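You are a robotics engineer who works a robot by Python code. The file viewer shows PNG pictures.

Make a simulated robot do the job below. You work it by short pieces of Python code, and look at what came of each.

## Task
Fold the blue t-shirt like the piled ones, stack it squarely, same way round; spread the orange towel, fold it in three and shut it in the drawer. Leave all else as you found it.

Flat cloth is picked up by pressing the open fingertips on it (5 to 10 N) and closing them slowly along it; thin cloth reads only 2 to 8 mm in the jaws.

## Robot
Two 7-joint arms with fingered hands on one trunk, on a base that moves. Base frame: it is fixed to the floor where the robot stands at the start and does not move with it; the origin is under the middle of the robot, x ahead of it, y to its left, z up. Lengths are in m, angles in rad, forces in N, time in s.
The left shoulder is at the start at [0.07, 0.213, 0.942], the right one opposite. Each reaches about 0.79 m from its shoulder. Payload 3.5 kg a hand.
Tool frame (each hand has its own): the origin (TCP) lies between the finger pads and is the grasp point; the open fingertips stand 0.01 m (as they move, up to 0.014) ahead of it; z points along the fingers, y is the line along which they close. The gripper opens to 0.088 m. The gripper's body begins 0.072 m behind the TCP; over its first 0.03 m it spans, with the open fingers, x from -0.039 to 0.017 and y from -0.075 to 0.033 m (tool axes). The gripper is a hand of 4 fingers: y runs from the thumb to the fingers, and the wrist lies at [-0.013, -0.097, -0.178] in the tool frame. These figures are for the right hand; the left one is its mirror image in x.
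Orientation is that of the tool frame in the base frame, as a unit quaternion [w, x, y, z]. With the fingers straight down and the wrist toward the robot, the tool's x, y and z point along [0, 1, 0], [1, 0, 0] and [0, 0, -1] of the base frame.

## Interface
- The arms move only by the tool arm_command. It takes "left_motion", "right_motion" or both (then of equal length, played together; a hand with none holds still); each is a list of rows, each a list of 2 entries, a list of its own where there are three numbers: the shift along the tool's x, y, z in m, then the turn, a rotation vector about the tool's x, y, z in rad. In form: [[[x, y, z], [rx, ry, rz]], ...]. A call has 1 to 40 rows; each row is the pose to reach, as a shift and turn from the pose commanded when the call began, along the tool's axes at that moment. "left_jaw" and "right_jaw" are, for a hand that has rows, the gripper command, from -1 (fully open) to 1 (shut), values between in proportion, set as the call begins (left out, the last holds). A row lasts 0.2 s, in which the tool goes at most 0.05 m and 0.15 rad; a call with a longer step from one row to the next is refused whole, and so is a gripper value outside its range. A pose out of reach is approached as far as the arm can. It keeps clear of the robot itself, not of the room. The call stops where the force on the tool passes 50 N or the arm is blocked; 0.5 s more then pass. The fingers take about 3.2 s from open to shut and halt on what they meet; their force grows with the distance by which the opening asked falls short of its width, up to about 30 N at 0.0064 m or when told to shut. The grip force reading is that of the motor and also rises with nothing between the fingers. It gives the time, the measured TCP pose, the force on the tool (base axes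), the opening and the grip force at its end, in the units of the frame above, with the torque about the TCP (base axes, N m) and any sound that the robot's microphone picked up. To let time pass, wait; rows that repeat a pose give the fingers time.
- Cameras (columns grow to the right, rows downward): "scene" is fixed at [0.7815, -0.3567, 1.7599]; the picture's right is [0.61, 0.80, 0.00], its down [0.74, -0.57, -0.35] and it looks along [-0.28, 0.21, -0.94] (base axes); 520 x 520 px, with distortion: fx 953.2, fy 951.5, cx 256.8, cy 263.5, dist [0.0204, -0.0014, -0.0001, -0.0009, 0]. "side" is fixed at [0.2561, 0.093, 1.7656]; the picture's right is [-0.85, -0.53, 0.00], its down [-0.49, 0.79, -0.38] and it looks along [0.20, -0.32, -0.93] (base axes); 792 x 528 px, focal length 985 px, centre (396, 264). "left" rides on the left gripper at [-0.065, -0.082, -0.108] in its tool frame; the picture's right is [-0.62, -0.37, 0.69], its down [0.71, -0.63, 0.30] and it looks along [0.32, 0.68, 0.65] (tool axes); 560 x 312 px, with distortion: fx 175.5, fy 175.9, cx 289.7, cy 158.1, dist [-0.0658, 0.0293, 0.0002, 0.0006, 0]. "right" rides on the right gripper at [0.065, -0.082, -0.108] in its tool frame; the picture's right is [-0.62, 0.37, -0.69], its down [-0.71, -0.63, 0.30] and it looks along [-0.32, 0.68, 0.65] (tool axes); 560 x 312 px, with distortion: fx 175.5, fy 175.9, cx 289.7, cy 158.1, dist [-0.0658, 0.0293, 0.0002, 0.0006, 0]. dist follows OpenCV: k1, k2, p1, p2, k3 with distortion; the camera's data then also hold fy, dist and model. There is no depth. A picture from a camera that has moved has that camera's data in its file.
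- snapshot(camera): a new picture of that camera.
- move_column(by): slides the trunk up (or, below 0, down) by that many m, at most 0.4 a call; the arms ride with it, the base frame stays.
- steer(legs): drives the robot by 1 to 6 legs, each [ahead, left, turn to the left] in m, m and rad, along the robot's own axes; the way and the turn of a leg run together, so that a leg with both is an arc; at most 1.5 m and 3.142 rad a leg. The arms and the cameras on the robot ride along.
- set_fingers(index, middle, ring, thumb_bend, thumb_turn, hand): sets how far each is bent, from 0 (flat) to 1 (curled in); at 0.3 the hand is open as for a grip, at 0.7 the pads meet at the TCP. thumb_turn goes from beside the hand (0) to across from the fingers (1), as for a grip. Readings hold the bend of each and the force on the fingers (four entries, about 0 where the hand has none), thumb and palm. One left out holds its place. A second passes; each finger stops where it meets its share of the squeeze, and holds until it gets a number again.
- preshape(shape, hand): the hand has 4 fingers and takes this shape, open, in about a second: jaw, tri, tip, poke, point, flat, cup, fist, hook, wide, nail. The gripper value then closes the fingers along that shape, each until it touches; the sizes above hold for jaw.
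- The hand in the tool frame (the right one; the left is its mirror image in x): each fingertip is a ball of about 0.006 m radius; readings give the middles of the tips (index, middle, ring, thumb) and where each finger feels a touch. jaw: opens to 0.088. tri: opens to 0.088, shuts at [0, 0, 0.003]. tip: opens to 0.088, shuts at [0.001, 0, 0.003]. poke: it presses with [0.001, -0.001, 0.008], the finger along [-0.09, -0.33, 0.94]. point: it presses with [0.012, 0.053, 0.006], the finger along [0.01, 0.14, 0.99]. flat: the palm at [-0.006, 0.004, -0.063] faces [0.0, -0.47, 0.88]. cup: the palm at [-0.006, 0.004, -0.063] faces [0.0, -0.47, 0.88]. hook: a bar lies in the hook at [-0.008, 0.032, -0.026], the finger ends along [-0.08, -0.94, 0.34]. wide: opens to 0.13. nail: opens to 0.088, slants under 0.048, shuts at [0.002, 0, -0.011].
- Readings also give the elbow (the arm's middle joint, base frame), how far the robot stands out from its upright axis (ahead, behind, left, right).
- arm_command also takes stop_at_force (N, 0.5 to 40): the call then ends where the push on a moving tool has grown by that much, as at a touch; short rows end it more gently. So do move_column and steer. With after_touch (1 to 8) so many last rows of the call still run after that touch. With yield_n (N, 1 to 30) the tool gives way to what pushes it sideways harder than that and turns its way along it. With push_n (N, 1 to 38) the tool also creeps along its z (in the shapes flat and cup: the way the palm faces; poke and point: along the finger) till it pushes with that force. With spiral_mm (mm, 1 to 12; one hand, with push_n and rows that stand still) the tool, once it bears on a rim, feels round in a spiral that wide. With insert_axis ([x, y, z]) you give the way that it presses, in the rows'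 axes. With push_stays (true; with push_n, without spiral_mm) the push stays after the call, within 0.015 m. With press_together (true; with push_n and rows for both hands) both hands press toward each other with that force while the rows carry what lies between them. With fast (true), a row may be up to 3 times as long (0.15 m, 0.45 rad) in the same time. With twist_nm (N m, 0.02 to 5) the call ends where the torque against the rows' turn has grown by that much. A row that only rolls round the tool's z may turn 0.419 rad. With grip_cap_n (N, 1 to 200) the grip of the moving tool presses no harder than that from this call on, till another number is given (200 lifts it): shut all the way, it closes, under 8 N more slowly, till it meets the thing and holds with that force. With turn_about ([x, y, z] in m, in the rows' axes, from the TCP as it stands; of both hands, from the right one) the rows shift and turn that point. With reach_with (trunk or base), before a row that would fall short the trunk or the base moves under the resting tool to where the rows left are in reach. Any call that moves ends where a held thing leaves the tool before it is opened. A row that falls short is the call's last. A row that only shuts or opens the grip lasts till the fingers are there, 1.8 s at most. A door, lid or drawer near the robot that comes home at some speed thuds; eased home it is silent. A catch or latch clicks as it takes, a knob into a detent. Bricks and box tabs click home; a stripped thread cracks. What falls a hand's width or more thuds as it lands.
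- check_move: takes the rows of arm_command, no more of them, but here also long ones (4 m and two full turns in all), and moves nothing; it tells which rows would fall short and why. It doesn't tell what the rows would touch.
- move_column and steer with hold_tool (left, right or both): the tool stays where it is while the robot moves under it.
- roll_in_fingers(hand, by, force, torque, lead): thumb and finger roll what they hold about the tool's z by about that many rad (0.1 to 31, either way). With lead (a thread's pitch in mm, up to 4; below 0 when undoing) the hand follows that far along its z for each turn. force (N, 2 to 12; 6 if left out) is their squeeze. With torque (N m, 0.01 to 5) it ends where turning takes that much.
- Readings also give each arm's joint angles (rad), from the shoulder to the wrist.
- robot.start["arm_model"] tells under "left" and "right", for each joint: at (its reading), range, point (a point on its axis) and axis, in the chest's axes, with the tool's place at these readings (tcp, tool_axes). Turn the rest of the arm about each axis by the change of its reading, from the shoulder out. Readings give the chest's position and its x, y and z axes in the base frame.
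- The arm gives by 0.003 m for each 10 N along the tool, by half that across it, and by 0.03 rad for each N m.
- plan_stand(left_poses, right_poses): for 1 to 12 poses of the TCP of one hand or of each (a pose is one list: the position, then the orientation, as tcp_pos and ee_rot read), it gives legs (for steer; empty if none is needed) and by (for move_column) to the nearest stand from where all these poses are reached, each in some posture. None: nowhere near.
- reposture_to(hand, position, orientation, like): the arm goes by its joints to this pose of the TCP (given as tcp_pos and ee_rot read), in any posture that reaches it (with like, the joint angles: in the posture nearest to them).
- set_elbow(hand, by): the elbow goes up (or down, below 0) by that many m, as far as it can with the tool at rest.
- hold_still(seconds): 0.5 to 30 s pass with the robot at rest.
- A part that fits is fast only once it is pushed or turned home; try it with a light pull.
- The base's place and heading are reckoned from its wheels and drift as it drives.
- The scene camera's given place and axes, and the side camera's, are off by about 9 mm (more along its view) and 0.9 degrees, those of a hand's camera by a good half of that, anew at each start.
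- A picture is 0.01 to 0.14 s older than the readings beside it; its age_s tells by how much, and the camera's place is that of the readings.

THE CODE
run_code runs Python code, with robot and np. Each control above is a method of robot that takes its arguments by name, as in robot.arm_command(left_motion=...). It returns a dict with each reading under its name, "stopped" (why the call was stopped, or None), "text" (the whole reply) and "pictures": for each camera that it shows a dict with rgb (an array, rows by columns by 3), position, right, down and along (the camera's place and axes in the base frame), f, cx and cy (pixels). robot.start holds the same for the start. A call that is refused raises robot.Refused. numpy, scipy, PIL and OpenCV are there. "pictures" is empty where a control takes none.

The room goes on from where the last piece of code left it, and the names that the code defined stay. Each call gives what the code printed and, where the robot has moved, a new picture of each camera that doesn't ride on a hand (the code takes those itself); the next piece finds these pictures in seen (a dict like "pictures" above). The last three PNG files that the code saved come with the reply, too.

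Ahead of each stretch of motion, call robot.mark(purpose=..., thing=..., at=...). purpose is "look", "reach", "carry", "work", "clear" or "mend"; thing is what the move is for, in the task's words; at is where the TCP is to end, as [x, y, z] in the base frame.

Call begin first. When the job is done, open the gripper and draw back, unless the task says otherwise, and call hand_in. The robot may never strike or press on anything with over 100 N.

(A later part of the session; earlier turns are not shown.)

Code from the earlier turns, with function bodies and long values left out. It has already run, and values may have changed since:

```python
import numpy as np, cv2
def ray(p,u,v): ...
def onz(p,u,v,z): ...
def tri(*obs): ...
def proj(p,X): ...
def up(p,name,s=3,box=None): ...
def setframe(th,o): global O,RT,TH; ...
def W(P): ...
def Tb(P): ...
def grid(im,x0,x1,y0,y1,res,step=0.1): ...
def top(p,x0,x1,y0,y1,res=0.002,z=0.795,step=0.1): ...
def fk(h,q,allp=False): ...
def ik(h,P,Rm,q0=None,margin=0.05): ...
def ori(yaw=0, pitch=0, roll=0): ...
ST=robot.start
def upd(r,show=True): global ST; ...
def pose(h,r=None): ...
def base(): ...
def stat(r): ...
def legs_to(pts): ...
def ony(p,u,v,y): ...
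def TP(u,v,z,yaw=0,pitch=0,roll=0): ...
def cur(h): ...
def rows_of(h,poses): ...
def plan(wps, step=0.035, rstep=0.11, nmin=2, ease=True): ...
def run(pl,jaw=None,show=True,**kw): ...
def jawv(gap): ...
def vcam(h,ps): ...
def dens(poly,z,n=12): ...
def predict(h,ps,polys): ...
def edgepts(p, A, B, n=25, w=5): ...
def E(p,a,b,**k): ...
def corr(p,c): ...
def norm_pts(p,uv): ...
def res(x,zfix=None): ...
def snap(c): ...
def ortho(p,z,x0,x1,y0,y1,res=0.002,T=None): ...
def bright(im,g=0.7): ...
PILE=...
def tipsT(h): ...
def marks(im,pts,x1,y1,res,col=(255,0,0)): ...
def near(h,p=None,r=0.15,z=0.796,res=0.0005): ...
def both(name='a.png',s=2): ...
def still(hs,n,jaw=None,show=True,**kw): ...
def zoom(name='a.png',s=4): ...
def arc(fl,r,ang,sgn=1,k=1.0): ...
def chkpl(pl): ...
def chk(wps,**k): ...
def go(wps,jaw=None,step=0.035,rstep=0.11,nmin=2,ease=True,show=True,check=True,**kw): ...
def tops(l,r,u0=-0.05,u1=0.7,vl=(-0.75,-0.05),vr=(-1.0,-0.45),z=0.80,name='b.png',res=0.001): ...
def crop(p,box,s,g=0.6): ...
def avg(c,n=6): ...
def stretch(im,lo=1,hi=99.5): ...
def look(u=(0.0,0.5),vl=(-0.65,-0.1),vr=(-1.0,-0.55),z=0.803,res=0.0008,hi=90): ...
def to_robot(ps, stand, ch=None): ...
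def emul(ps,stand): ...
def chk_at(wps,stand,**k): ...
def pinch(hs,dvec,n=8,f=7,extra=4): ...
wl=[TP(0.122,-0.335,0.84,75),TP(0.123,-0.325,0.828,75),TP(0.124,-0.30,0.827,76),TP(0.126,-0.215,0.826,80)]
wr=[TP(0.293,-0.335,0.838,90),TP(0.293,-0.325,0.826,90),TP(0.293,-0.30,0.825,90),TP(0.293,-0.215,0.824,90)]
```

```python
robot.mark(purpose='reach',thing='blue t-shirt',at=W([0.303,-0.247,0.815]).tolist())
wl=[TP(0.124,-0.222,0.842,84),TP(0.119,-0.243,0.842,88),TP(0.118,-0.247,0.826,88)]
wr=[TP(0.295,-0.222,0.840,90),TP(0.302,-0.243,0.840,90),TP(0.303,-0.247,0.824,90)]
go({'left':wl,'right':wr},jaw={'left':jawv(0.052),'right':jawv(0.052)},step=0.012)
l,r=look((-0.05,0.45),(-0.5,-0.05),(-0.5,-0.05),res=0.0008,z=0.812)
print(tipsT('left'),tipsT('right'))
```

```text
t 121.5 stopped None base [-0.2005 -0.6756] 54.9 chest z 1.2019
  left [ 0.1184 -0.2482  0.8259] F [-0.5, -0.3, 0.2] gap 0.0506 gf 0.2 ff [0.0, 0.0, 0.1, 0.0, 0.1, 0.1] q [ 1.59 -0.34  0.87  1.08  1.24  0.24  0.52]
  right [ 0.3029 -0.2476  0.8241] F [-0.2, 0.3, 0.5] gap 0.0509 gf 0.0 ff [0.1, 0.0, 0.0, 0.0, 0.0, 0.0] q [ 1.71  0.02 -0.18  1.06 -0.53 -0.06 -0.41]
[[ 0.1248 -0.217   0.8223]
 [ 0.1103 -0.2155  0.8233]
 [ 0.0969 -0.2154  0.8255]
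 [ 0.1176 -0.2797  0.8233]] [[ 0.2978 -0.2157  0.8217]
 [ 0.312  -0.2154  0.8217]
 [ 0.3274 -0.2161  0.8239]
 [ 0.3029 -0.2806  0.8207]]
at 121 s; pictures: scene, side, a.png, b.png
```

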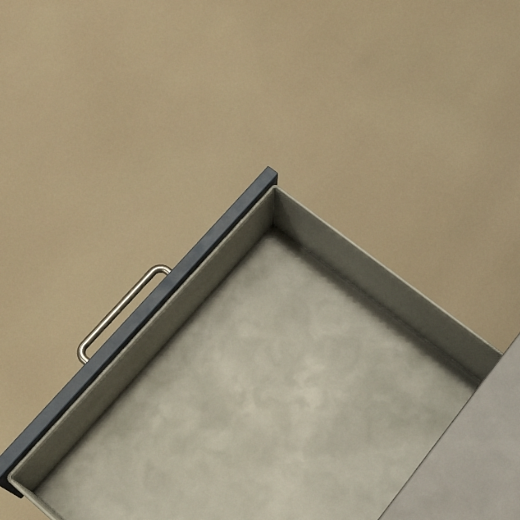

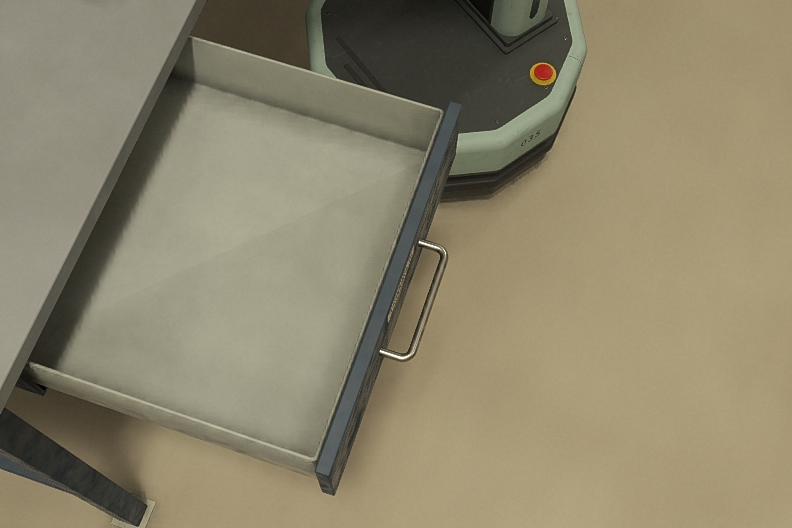

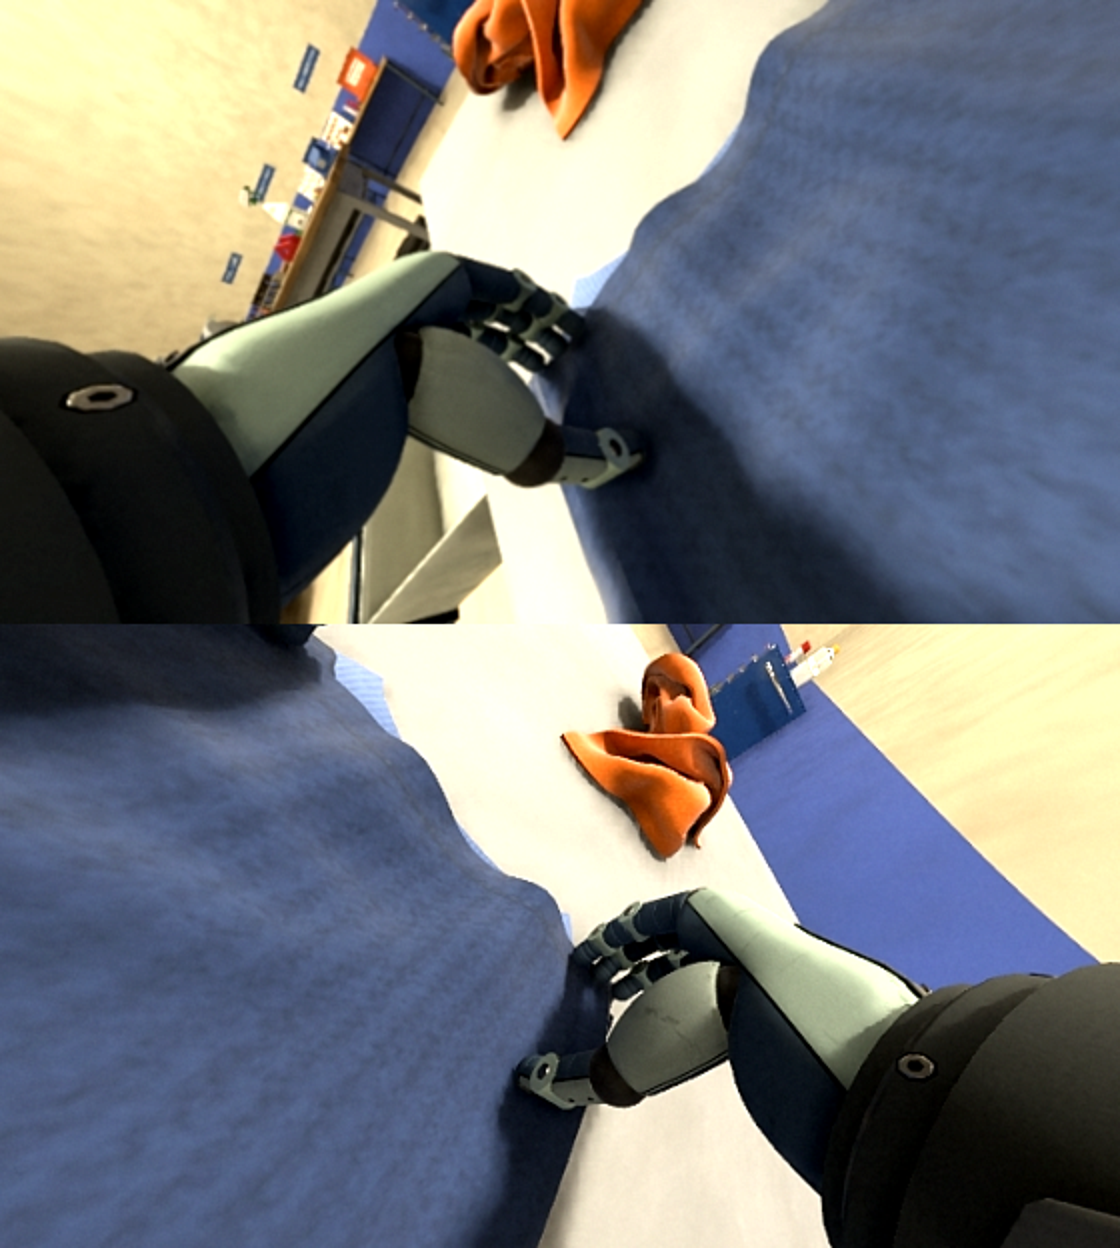

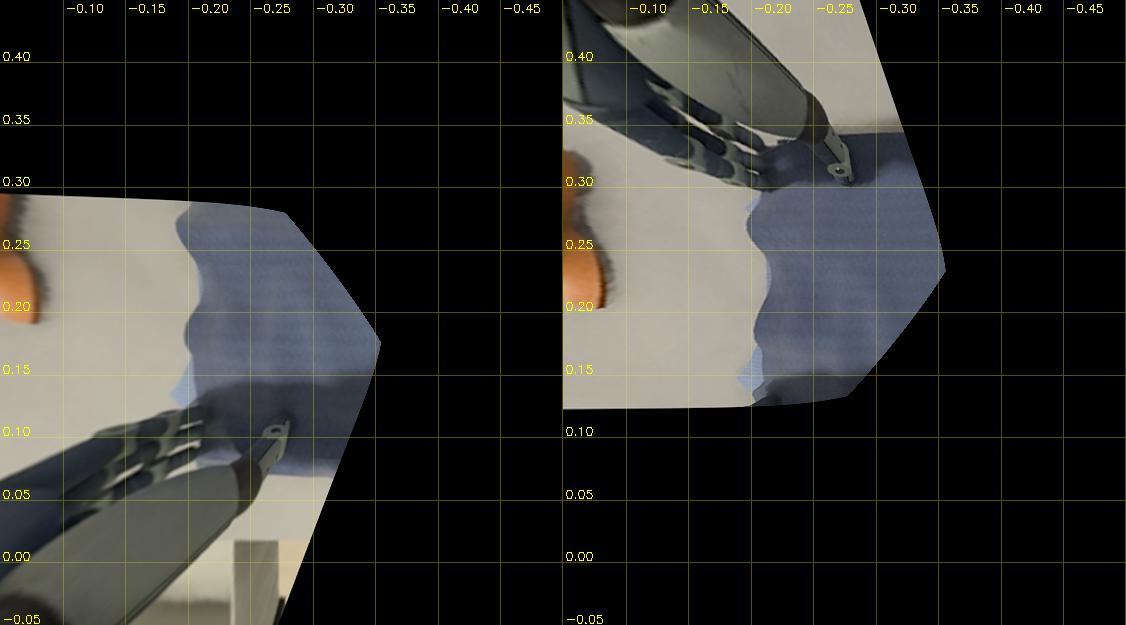

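```python
pinch(['left','right'],{'left':(0,-0.022),'right':(0,-0.022)},n=10,f=9,extra=4)
zoom('c.png');print(ST['left_fingertips'],ST['right_fingertips'])
```

```text
t 123.0 stopped None base [-0.2005 -0.6756] 54.9 chest z 1.202
  left [ 0.1184 -0.2477  0.8161] F [-0.5, -0.4, 7.5] gap 0.0518 gf 0.0 ff [0.0, 0.0, 0.0, 0.0, 0.1, 0.1] q [ 1.56 -0.35  0.84  1.04  1.22  0.24  0.5 ]
  right [ 0.3031 -0.2469  0.814 ] F [-0.3, -0.5, 6.8] gap 0.0515 gf 0.1 ff [0.1, 0.0, 0.0, 0.1, 0.0, 0.0] q [ 1.67  0.02 -0.18  1.   -0.52 -0.06 -0.41]
t 126.3 stopped None base [-0.2005 -0.6757] 54.9 chest z 1.2019
  left [ 0.1187 -0.2684  0.8178] F [0.3, 1.7, 8.7] gap 0.0 gf 29.8 ff [0.0, 0.1, 0.0, 0.0, 0.0, 0.0] q [ 1.56 -0.38  0.86  1.08  1.26  0.26  0.56]
  right [ 0.3036 -0.2678  0.8155] F [-0.3, 1.5, 9.0] gap 0.0016 gf 29.7 ff [0.1, 0.0, 0.1, 0.1, 0.0, 0.1] q [ 1.72  0.04 -0.2   1.13 -0.55  0.   -0.46]
[[-0.0043, 0.0026, 0.0035], [0.0078, 0.0017, 0.0033], [0.0224, 0.0, 0.0001], [-0.0011, -0.0142, 0.0028]] [[0.0045, 0.0057, 0.0032], [-0.0092, 0.0035, 0.0038], [-0.0227, 0.0017, 0.0014], [0.003, -0.0131, 0.0017]]
at 126 s; pictures: scene, side, c.png
```

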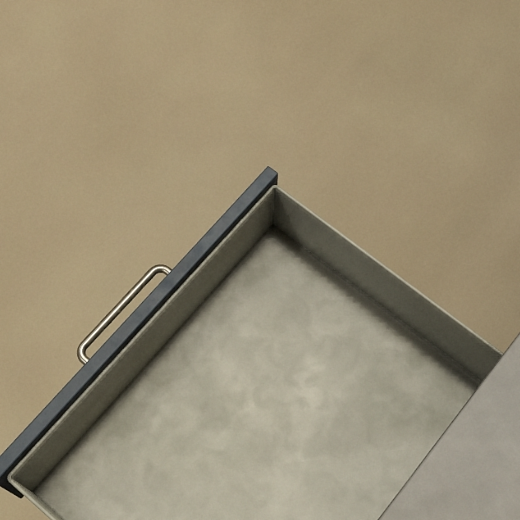

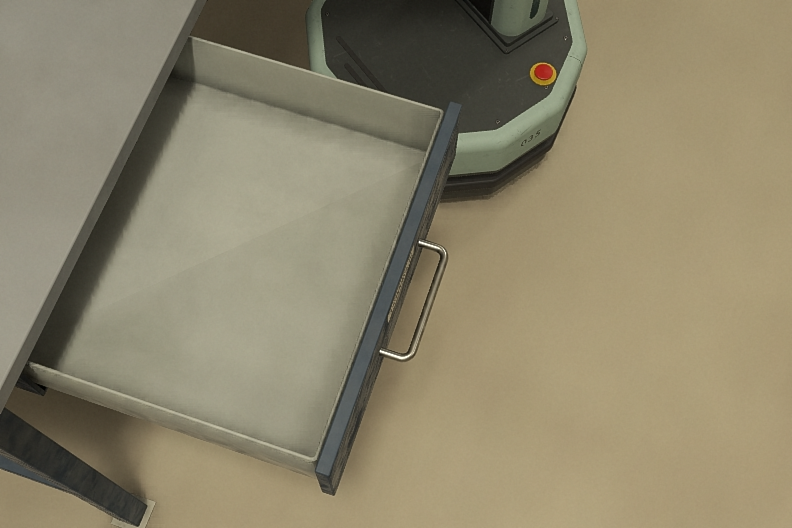

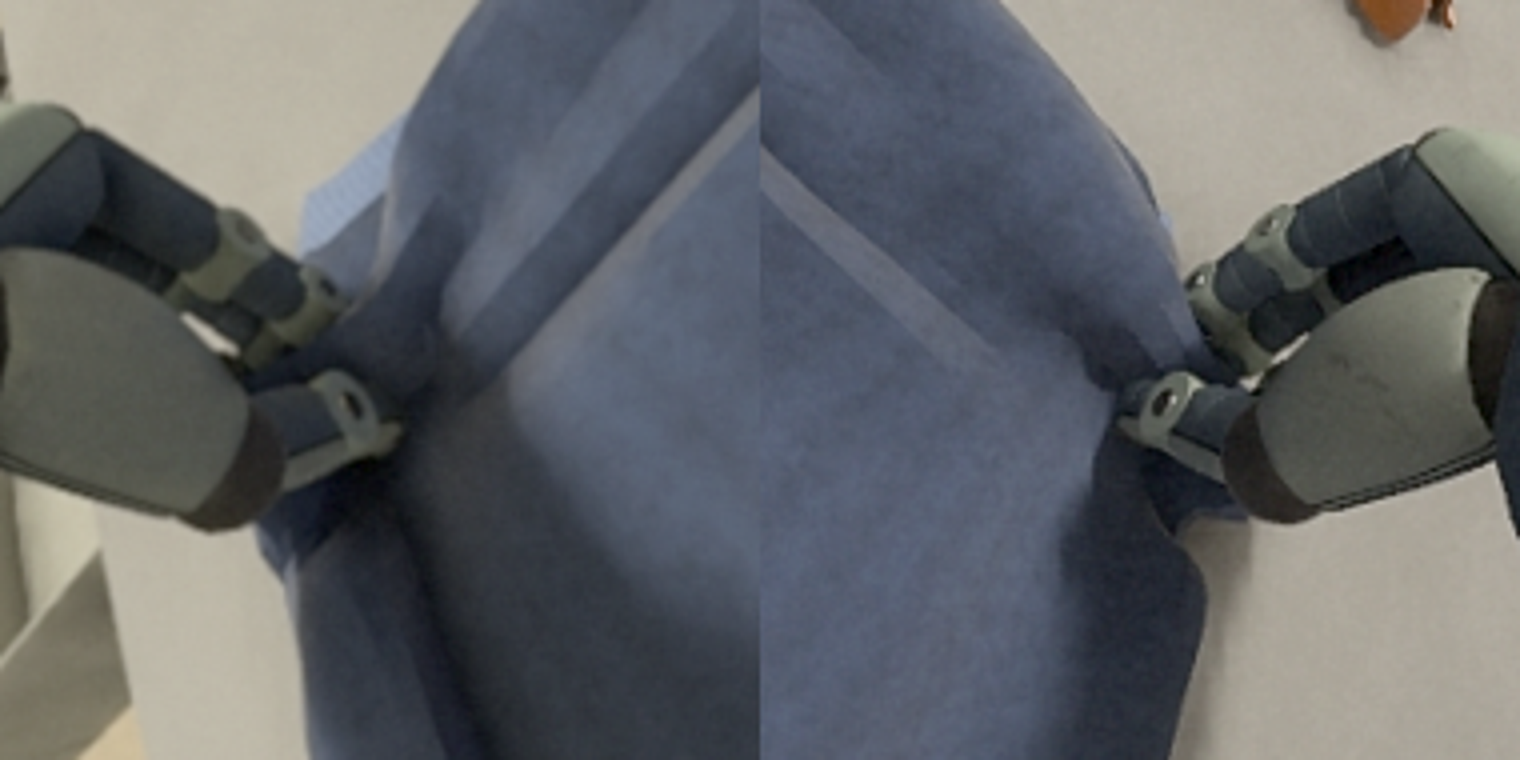

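```python
robot.mark(purpose='carry',thing='blue t-shirt',at=W([0.29,-1.35,0.845]).tolist())
wl=[TP(0.118,-0.272,0.85,88,3),TP(0.117,-0.29,0.92,86,10)]
wr=[TP(0.303,-0.272,0.848,90,3),TP(0.304,-0.29,0.918,88,10)]
go({'left':wl,'right':wr},step=0.018)
l,r=look((-0.05,0.45),(-0.5,-0.05),(-0.5,-0.05),res=0.0008,z=0.80)
```

```text
Traceback (most recent call last):
  File "code42", line 5, in <module>
    go({'left':wl,'right':wr},step=0.018)
    ~~^^^^^^^^^^^^^^^^^^^^^^^^^^^^^^^^^^^
  File "code19", line 13, in go
    if 'every row is in reach' not in t: raise RuntimeError(t)
                                         ^^^^^^^^^^^^^^^^^^^^^
RuntimeError: left hand would fall short: row 6, 7 (row 6: the arm would meet the robot's body; short by 0.012 m and 0.017 rad; another posture of the arm reaches the last pose; with reach_with the robot looks for a place from which the rows are in reach)
at 126 s; pictures: scene, side
```

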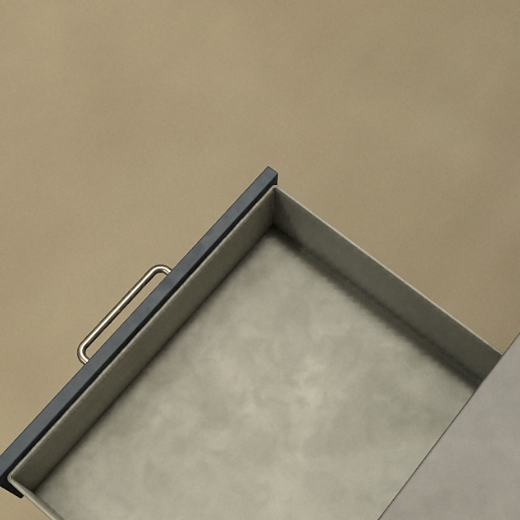

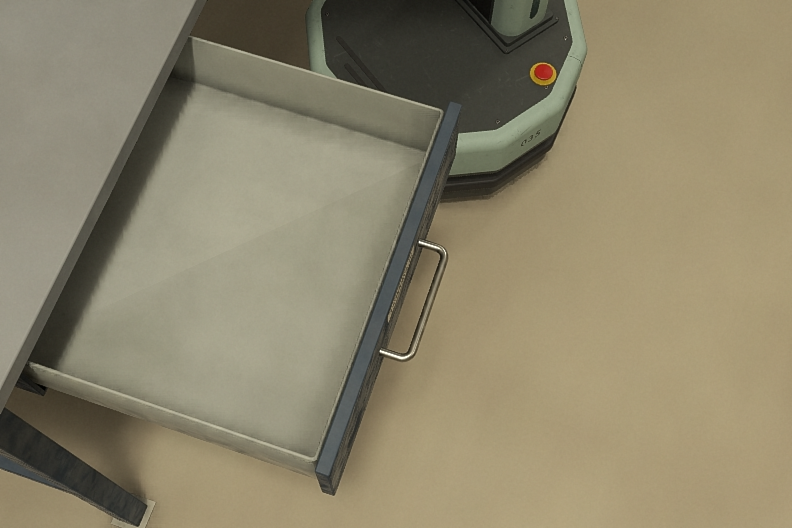

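```python
def pair(seq,half=0.0925,toe=0,dz=0.001):
    # seq of (u,v,z,yaw,pitch) for the middle between the hands
    o={'left':[],'right':[]}
    for u,v,z,ya,pi in seq:
        n=np.array([-np.sin(np.radians(ya)),np.cos(np.radians(ya))])
        o['left'].append(TP(u+half*n[0],v+half*n[1],z+dz,ya-toe,pi));o['right'].append(TP(u-half*n[0],v-half*n[1],z-dz,ya+toe,pi))
    return o
w=pair([(0.211,-0.268,0.85,89,2),(0.211,-0.262,0.925,87,6)],toe=3)
go(w,step=0.018)
l,r=look((-0.05,0.45),(-0.5,-0.05),(-0.5,-0.05),res=0.0008,z=0.80)
```

```text
t 128.3 stopped None base [-0.2005 -0.6756] 54.9 chest z 1.2011
  left [ 0.1191 -0.2582  0.9221] F [-0.1, 0.6, -0.4] gap 0.0 gf 30.0 ff [0.1, 0.0, 0.0, 0.1, 0.1, 0.0] q [ 1.86 -0.34  0.95  1.35  1.37  0.19  0.63]
  right [ 0.3034 -0.2679  0.9184] F [-0.1, 0.4, -0.2] gap 0.0 gf 30.6 ff [0.0, 0.0, 0.1, 0.0, 0.1, 0.0] q [ 2.02  0.04 -0.24  1.4  -0.64  0.03 -0.49]
at 129 s; pictures: scene, side, a.png, b.png
```

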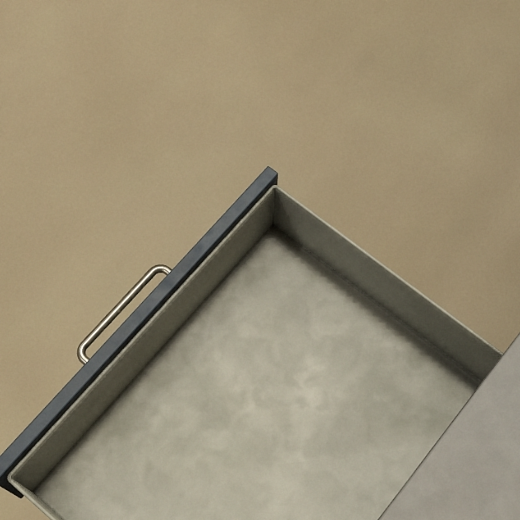

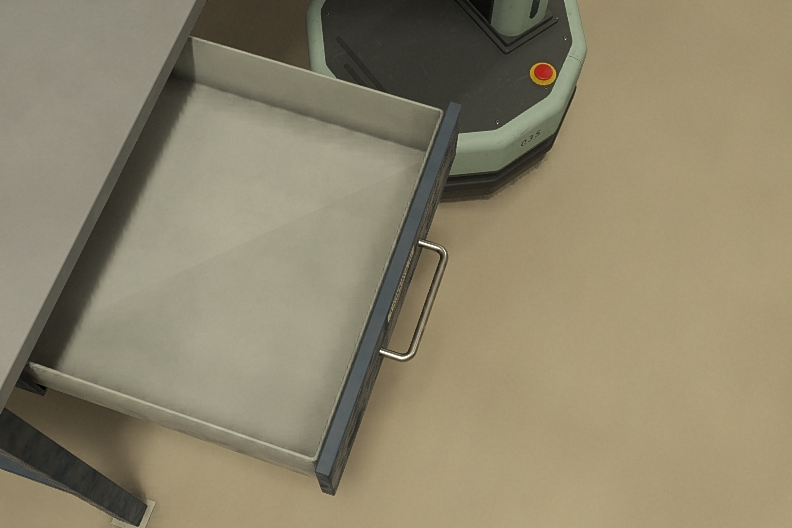

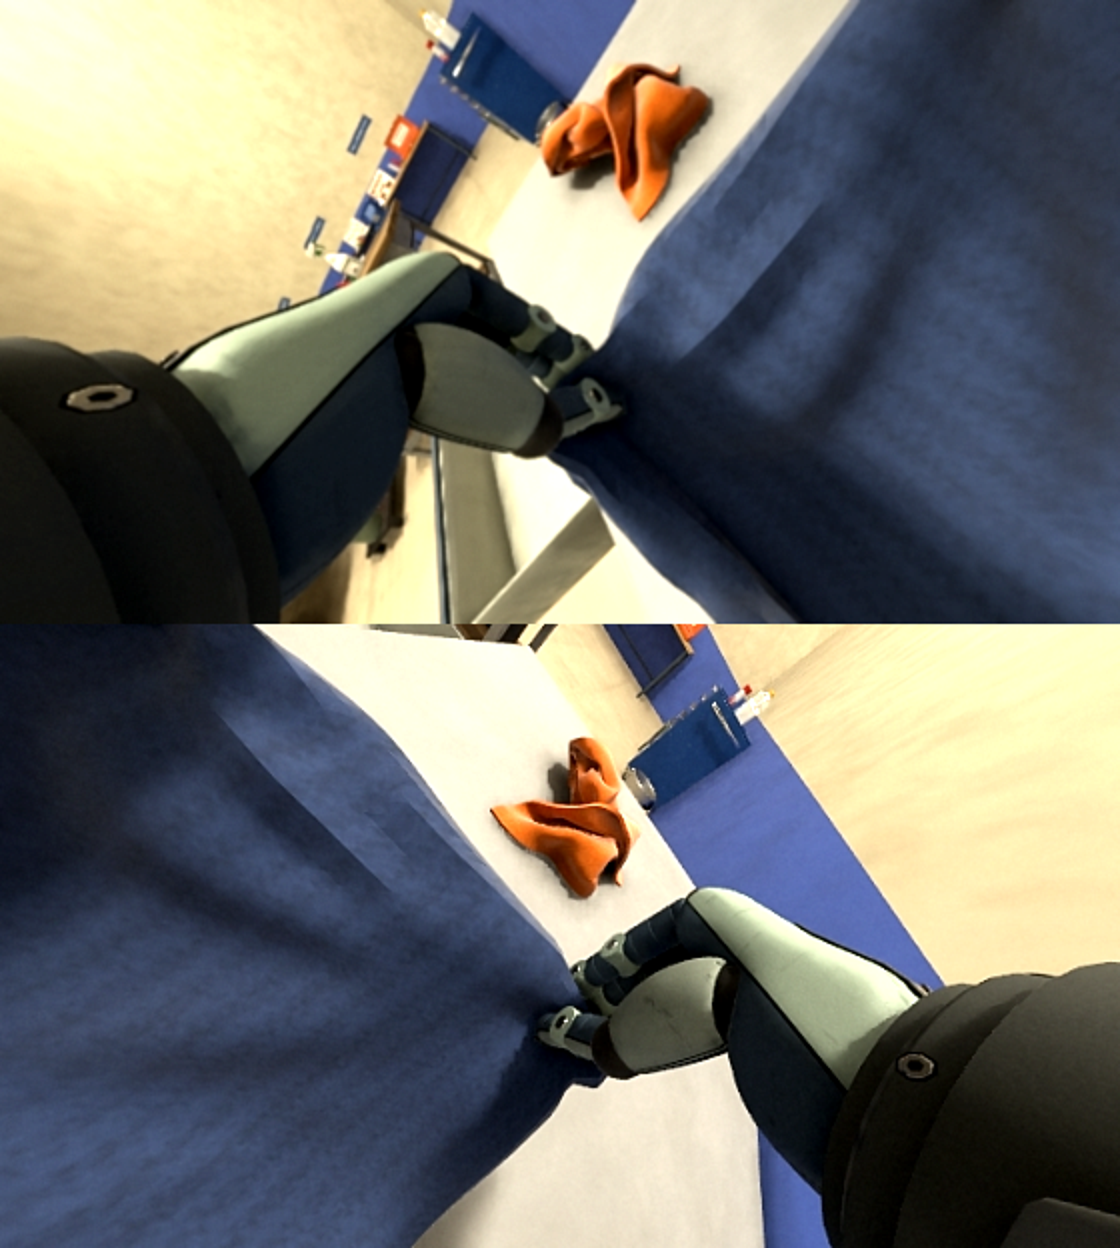

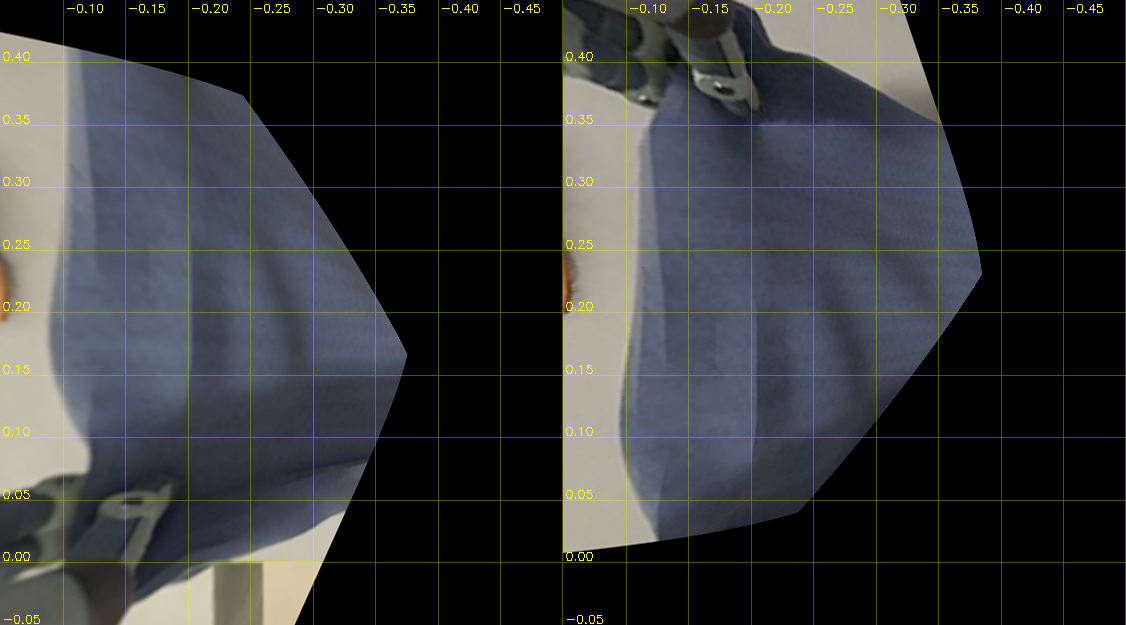

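```python
stat(ST);print(ST['left_fingertips'],ST['right_fingertips'])
for seq in ([(0.21,-0.275,1.02,80,15),(0.20,-0.29,1.10,68,28),(0.17,-0.28,1.17,55,40)],
            [(0.21,-0.29,1.02,78,12),(0.21,-0.32,1.10,66,22),(0.19,-0.30,1.17,55,35)],
            [(0.22,-0.30,1.02,78,10),(0.23,-0.34,1.10,66,20),(0.21,-0.31,1.17,55,35)]):
    chk(pair(seq,toe=4),step=0.025)
```

```text
t 128.3 stopped None base [-0.2005 -0.6756] 54.9 chest z 1.2011
  left [ 0.1191 -0.2582  0.9221] F [-0.1, 0.6, -0.4] gap 0.0 gf 30.0 ff [0.1, 0.0, 0.0, 0.1, 0.1, 0.0] q [ 1.86 -0.34  0.95  1.35  1.37  0.19  0.63]
  right [ 0.3034 -0.2679  0.9184] F [-0.1, 0.4, -0.2] gap 0.0 gf 30.6 ff [0.0, 0.0, 0.1, 0.0, 0.1, 0.0] q [ 2.02  0.04 -0.24  1.4  -0.64  0.03 -0.49]
[[-0.0065, 0.0027, 0.0035], [0.0084, 0.0, 0.0052], [0.0226, -0.0031, -0.0004], [-0.0024, -0.0135, 0.0035]] [[0.0051, 0.0057, 0.0037], [-0.0096, 0.0008, 0.0052], [-0.0218, -0.0039, -0.0011], [0.0017, -0.0134, 0.0025]]
13 rows: every row is in reach
13 rows: every row is in reach
14 rows: every row is in reach
at 129 s; pictures: scene, side
```

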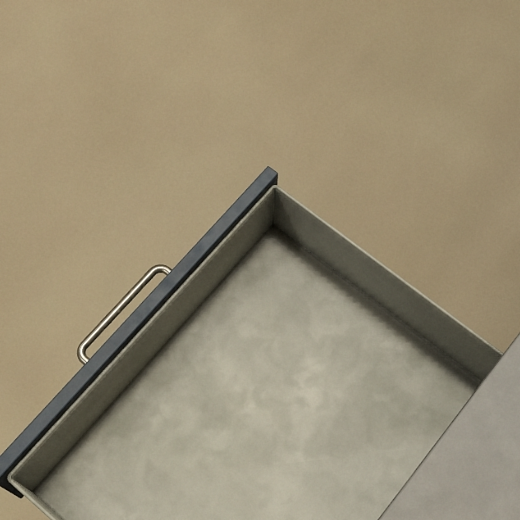

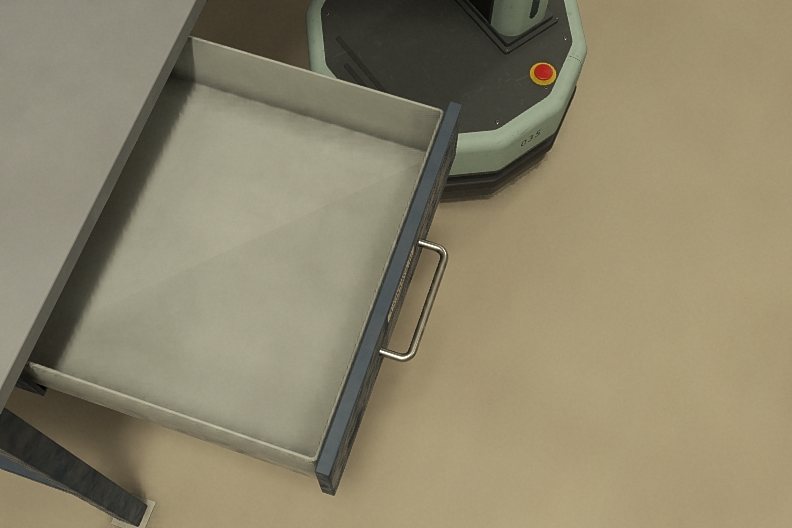

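```python
go(pair([(0.22,-0.30,0.99,81,8),(0.227,-0.335,1.04,74,8)],toe=4),step=0.022)
l,r=look((-0.05,0.5),(-0.6,-0.0),(-0.6,-0.0),res=0.001,z=0.80)
```

```text
t 132.1 stopped None base [-0.2005 -0.6756] 54.9 chest z 1.202
  left [ 0.1365 -0.3087  1.0401] F [0.4, -0.2, -0.8] gap 0.0 gf 29.5 ff [0.0, 0.1, 0.0, 0.1, 0.0, 0.1] q [ 2.23 -0.31  1.11  1.6   1.32  0.06  0.55]
  right [ 0.3152 -0.3615  1.0379] F [-0.8, 0.3, -0.3] gap 0.0 gf 30.2 ff [0.0, 0.0, 0.1, 0.1, 0.0, 0.1] q [ 2.49  0.05 -0.4   1.92 -0.66  0.1  -0.51]
at 132 s; pictures: scene, side, a.png, b.png
```

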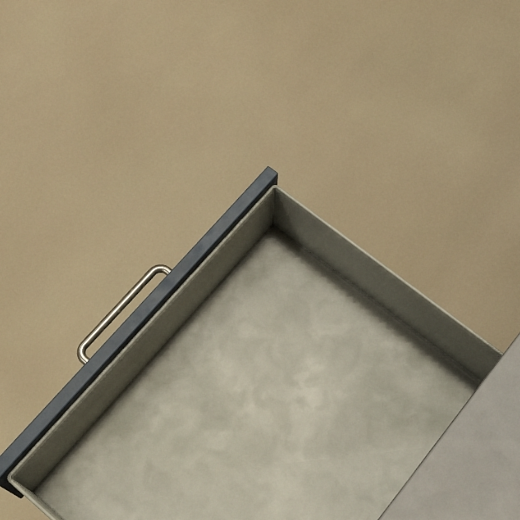

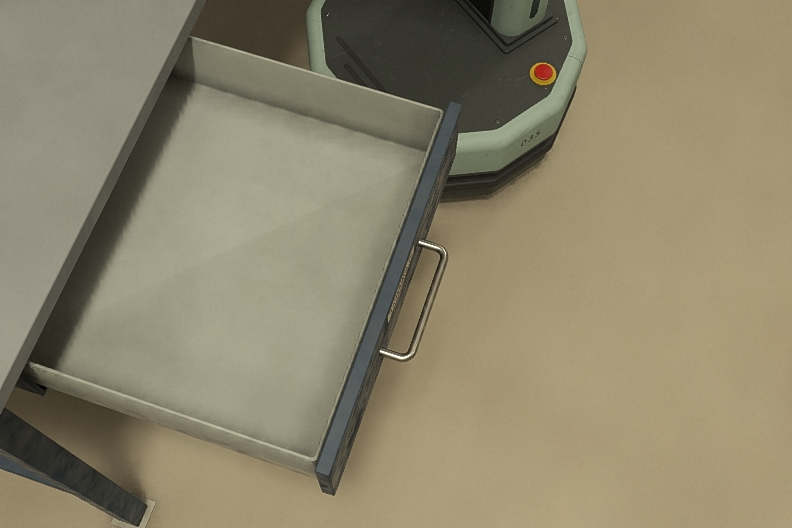

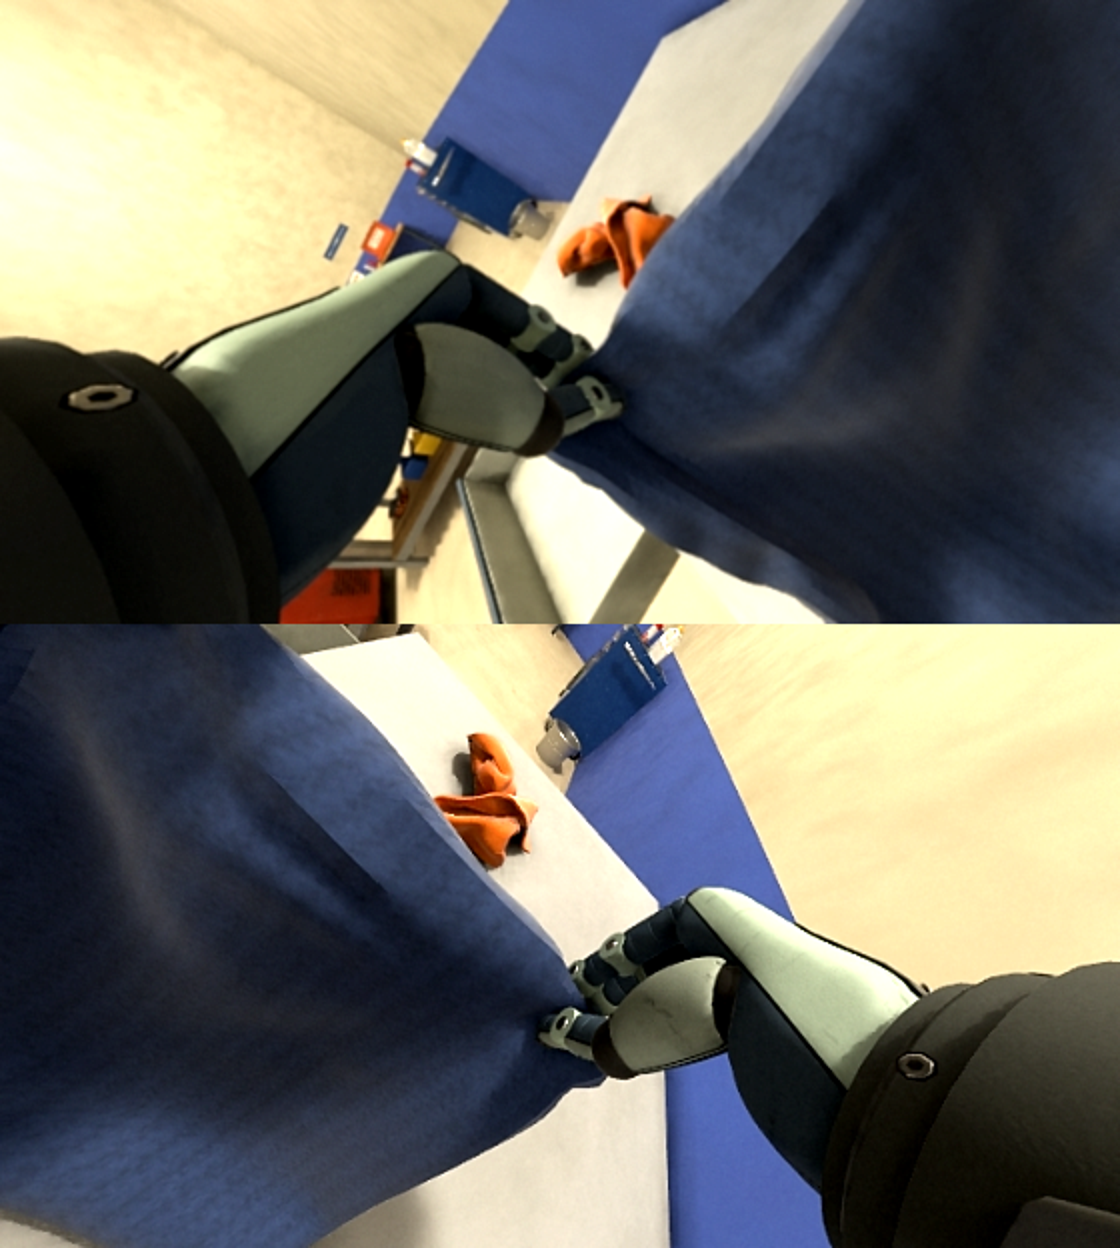

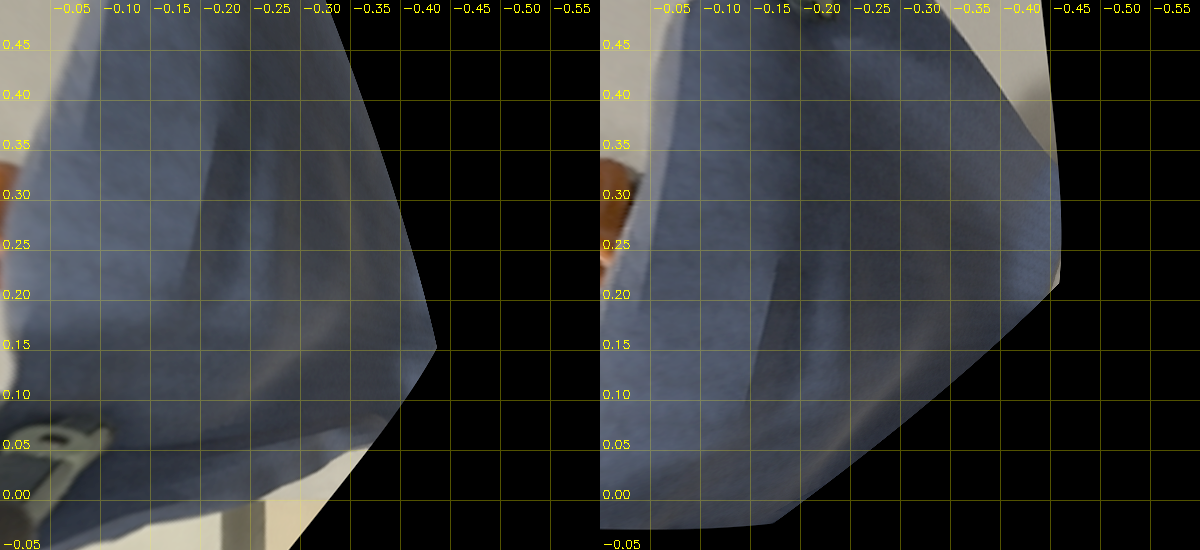

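```python
go(pair([(0.225,-0.335,1.11,66,18),(0.21,-0.31,1.17,55,30)],toe=4),step=0.022)
l,r=look((-0.05,0.5),(-0.6,-0.0),(-0.6,-0.0),res=0.001,z=0.80)
```

```text
t 134.3 stopped None base [-0.2005 -0.6756] 54.9 chest z 1.2015
  left [ 0.1348 -0.257   1.1718] F [0.1, -0.5, -0.9] gap 0.0 gf 30.7 ff [0.0, 0.0, 0.0, 0.1, 0.0, 0.0] q [ 2.52 -0.04  1.07  1.91  1.09  0.39  0.3 ]
  right [ 0.2855 -0.3628  1.1697] F [-0.5, 0.4, -0.4] gap 0.0 gf 29.9 ff [0.1, 0.0, 0.0, 0.0, 0.0, 0.1] q [ 2.9  -0.18 -0.33  2.27 -0.48  0.48 -0.14]
at 134 s; pictures: scene, side, a.png, b.png
```

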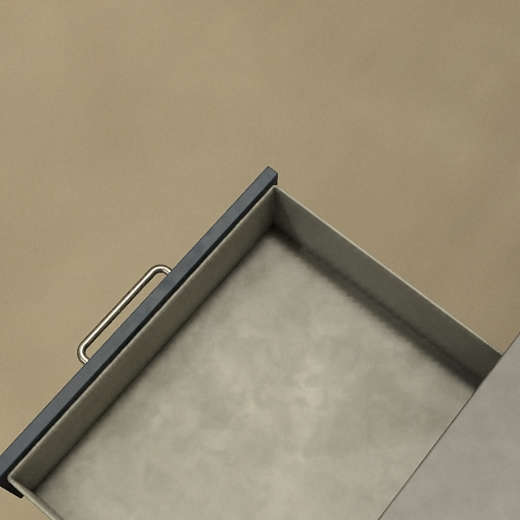

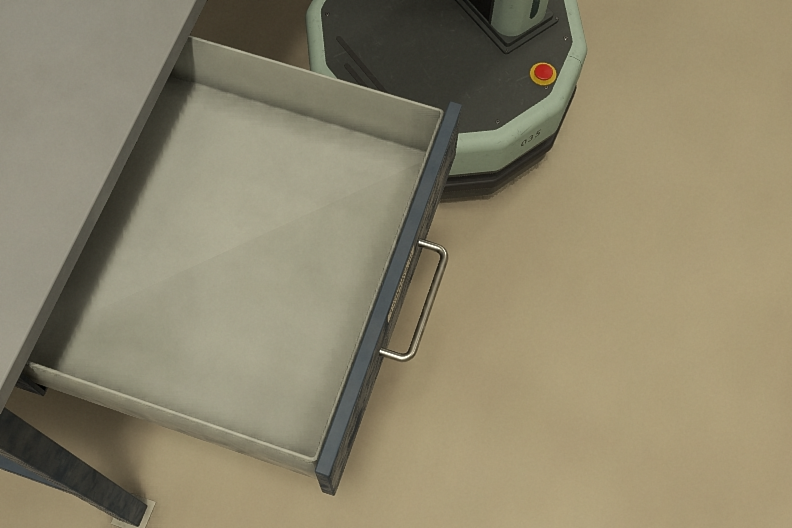

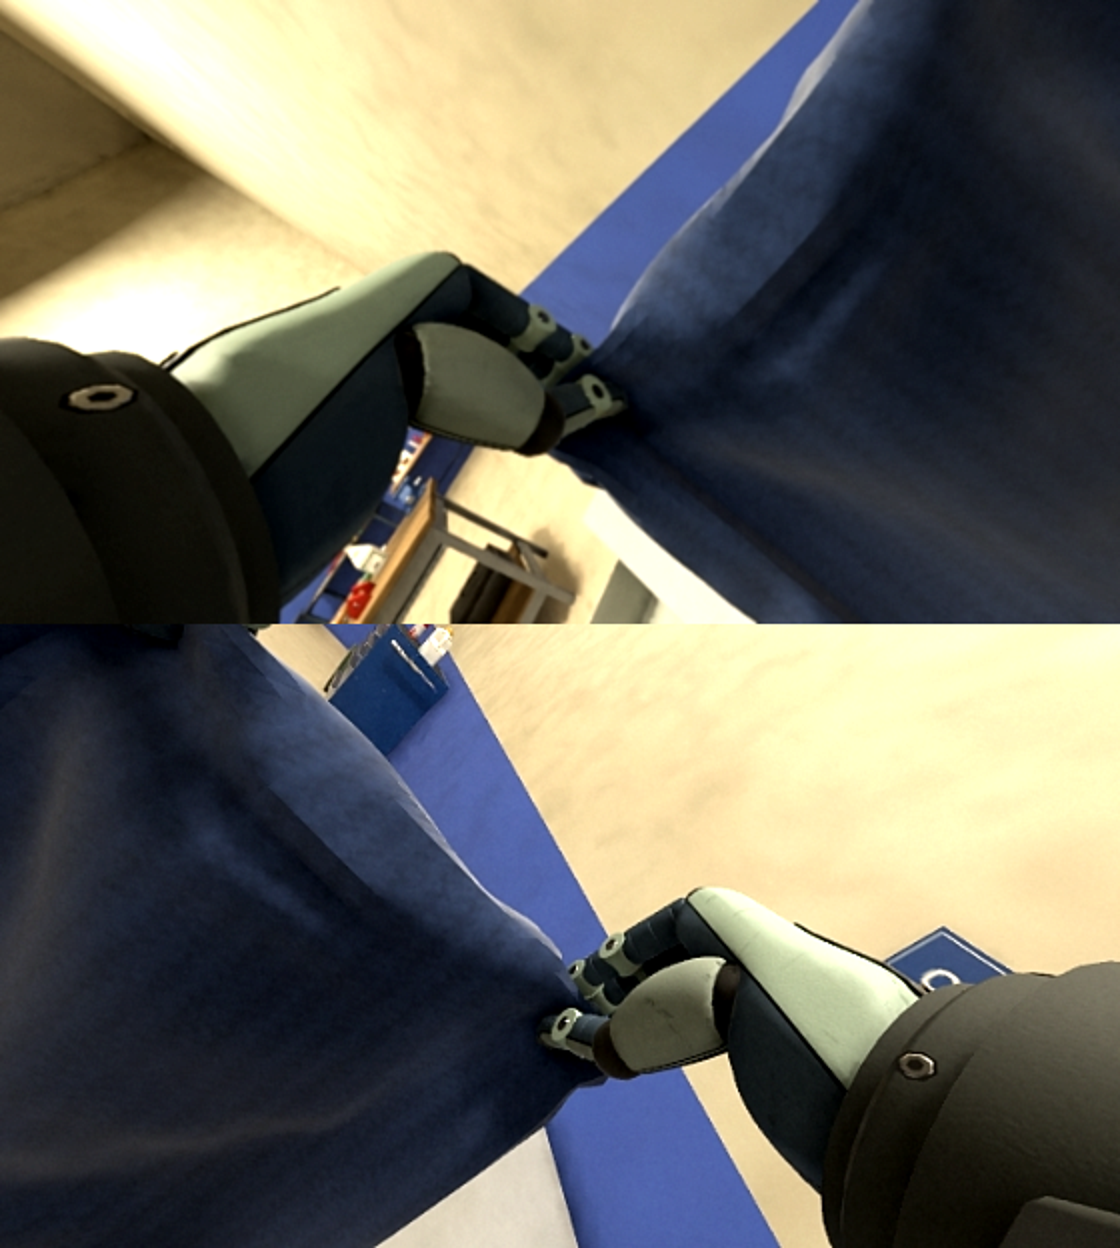

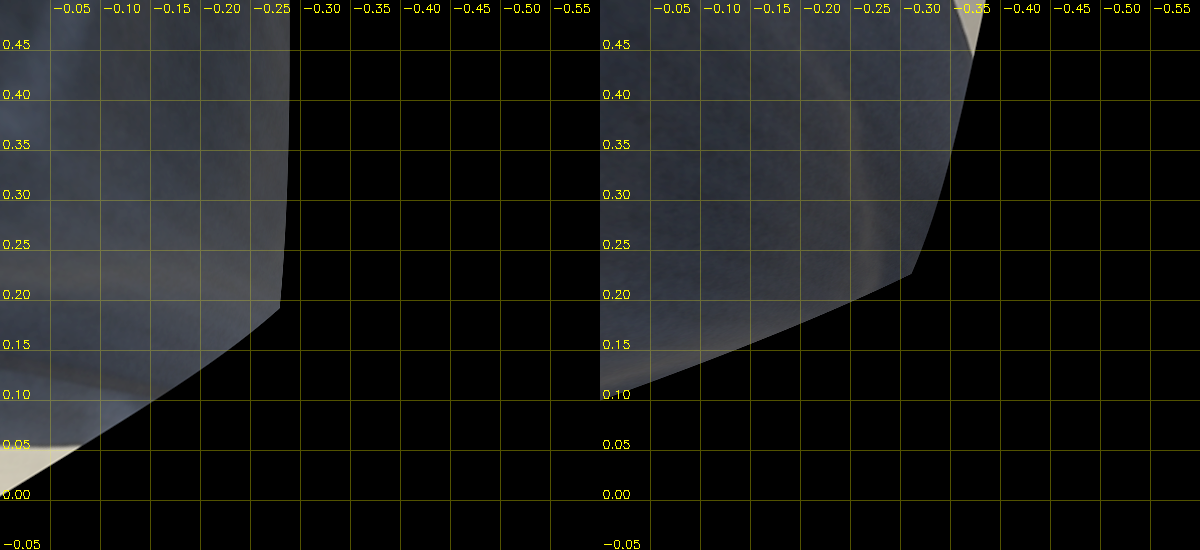

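```python
PA=-13.7;pd=np.array([np.cos(np.radians(PA)),np.sin(np.radians(PA))]);pn=np.array([-pd[1],pd[0]])
PF=(PILE[1]+PILE[2])/2
def ax(s,z,pi,t=0,ya=None): 
    q=PF+pd*s+pn*t;return (q[0],q[1],z,PA if ya is None else ya,pi)
for D in(0.715,0.745):
    q=PF-pd*D;st=(q[0],q[1],PA)
    w=pair([ax(-0.1,1.17,15),ax(0.01,1.14,10),ax(-0.1,1.0,15),ax(-0.265,0.85,25),ax(-0.265,0.845,0),ax(-0.37,0.845,0)],toe=4)
    print(D,st,chk_at(w,st))
```

```text
0.715 (np.float64(-0.14074657373546062), np.float64(-1.1523376051041627), -13.7) (31, 'every row is in reach')
0.745 (np.float64(-0.16989304733539), np.float64(-1.1452324607221942), -13.7) (31, 'every row is in reach')
at 135 s; pictures: scene, side
```

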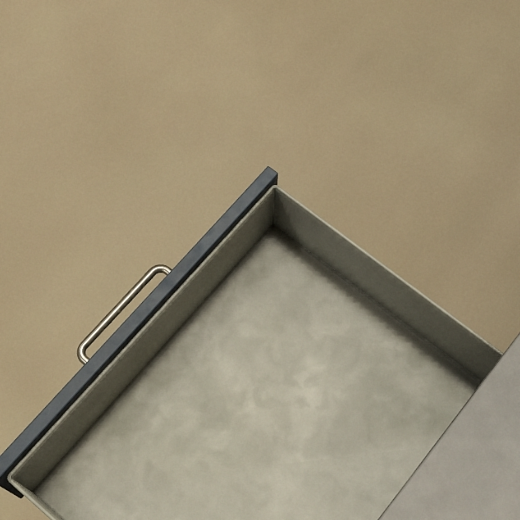

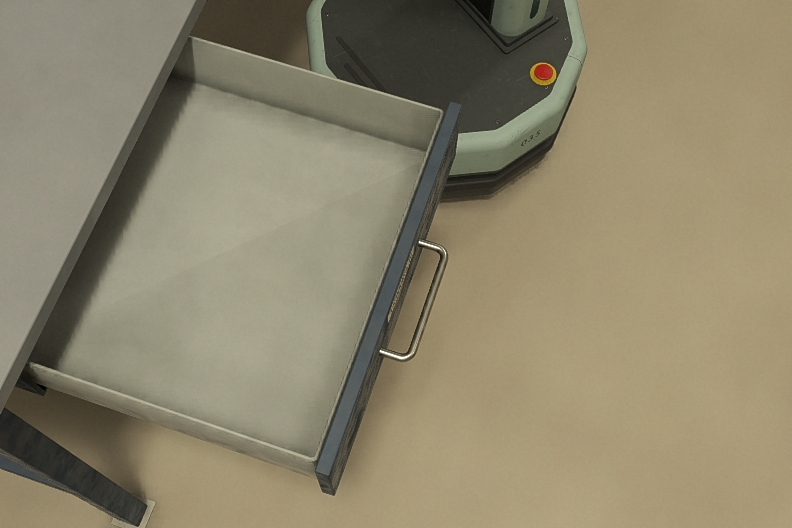

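```python
upd(robot.steer(legs=legs_to([(-0.21,-0.91,20),(-0.14,-1.152,PA)])))
w=pair([ax(-0.09,1.16,-3)],toe=4)
if not chk(w): w=pair([ax(-0.11,1.16,3)],toe=4)
go(w,step=0.02,rstep=0.07)
l,r=look((0.05,0.7),(-1.6,-1.0),(-1.6,-1.0),res=0.001,z=0.815)
```

```text
t 139.4 stopped None base [-0.1411 -1.164 ] -14.0 chest z 1.2016
  left [ 0.3699 -1.3244  1.1711] F [-0.2, -0.2, -0.9] gap 0.0 gf 30.6 ff [0.1, 0.0, 0.0, 0.0, 0.1, 0.0] q [ 2.52 -0.04  1.07  1.91  1.1   0.39  0.3 ]
  right [ 0.326  -1.5039  1.1699] F [0.5, 0.3, 0.0] gap 0.0 gf 30.0 ff [0.0, 0.0, 0.1, 0.1, 0.0, 0.0] q [ 2.9  -0.18 -0.33  2.26 -0.48  0.48 -0.14]
7 rows: every row is in reach
t 142.7 stopped None base [-0.1411 -1.164 ] -14.0 chest z 1.2011
  left [ 0.4885 -1.2113  1.1605] F [-0.3, 0.1, -0.7] gap 0.0 gf 29.9 ff [0.0, 0.0, 0.0, 0.1, 0.0, 0.1] q [ 2.36  0.18  0.85  1.26  0.92 -0.39 -0.48]
  right [ 0.4456 -1.3905  1.1582] F [0.3, 0.5, -0.6] gap 0.0 gf 30.2 ff [0.0, 0.1, 0.0, 0.0, 0.0, 0.0] q [ 2.56 -0.22  0.09  1.35 -0.05 -0.59  0.2 ]
at 143 s; pictures: scene, side, a.png, b.png
```

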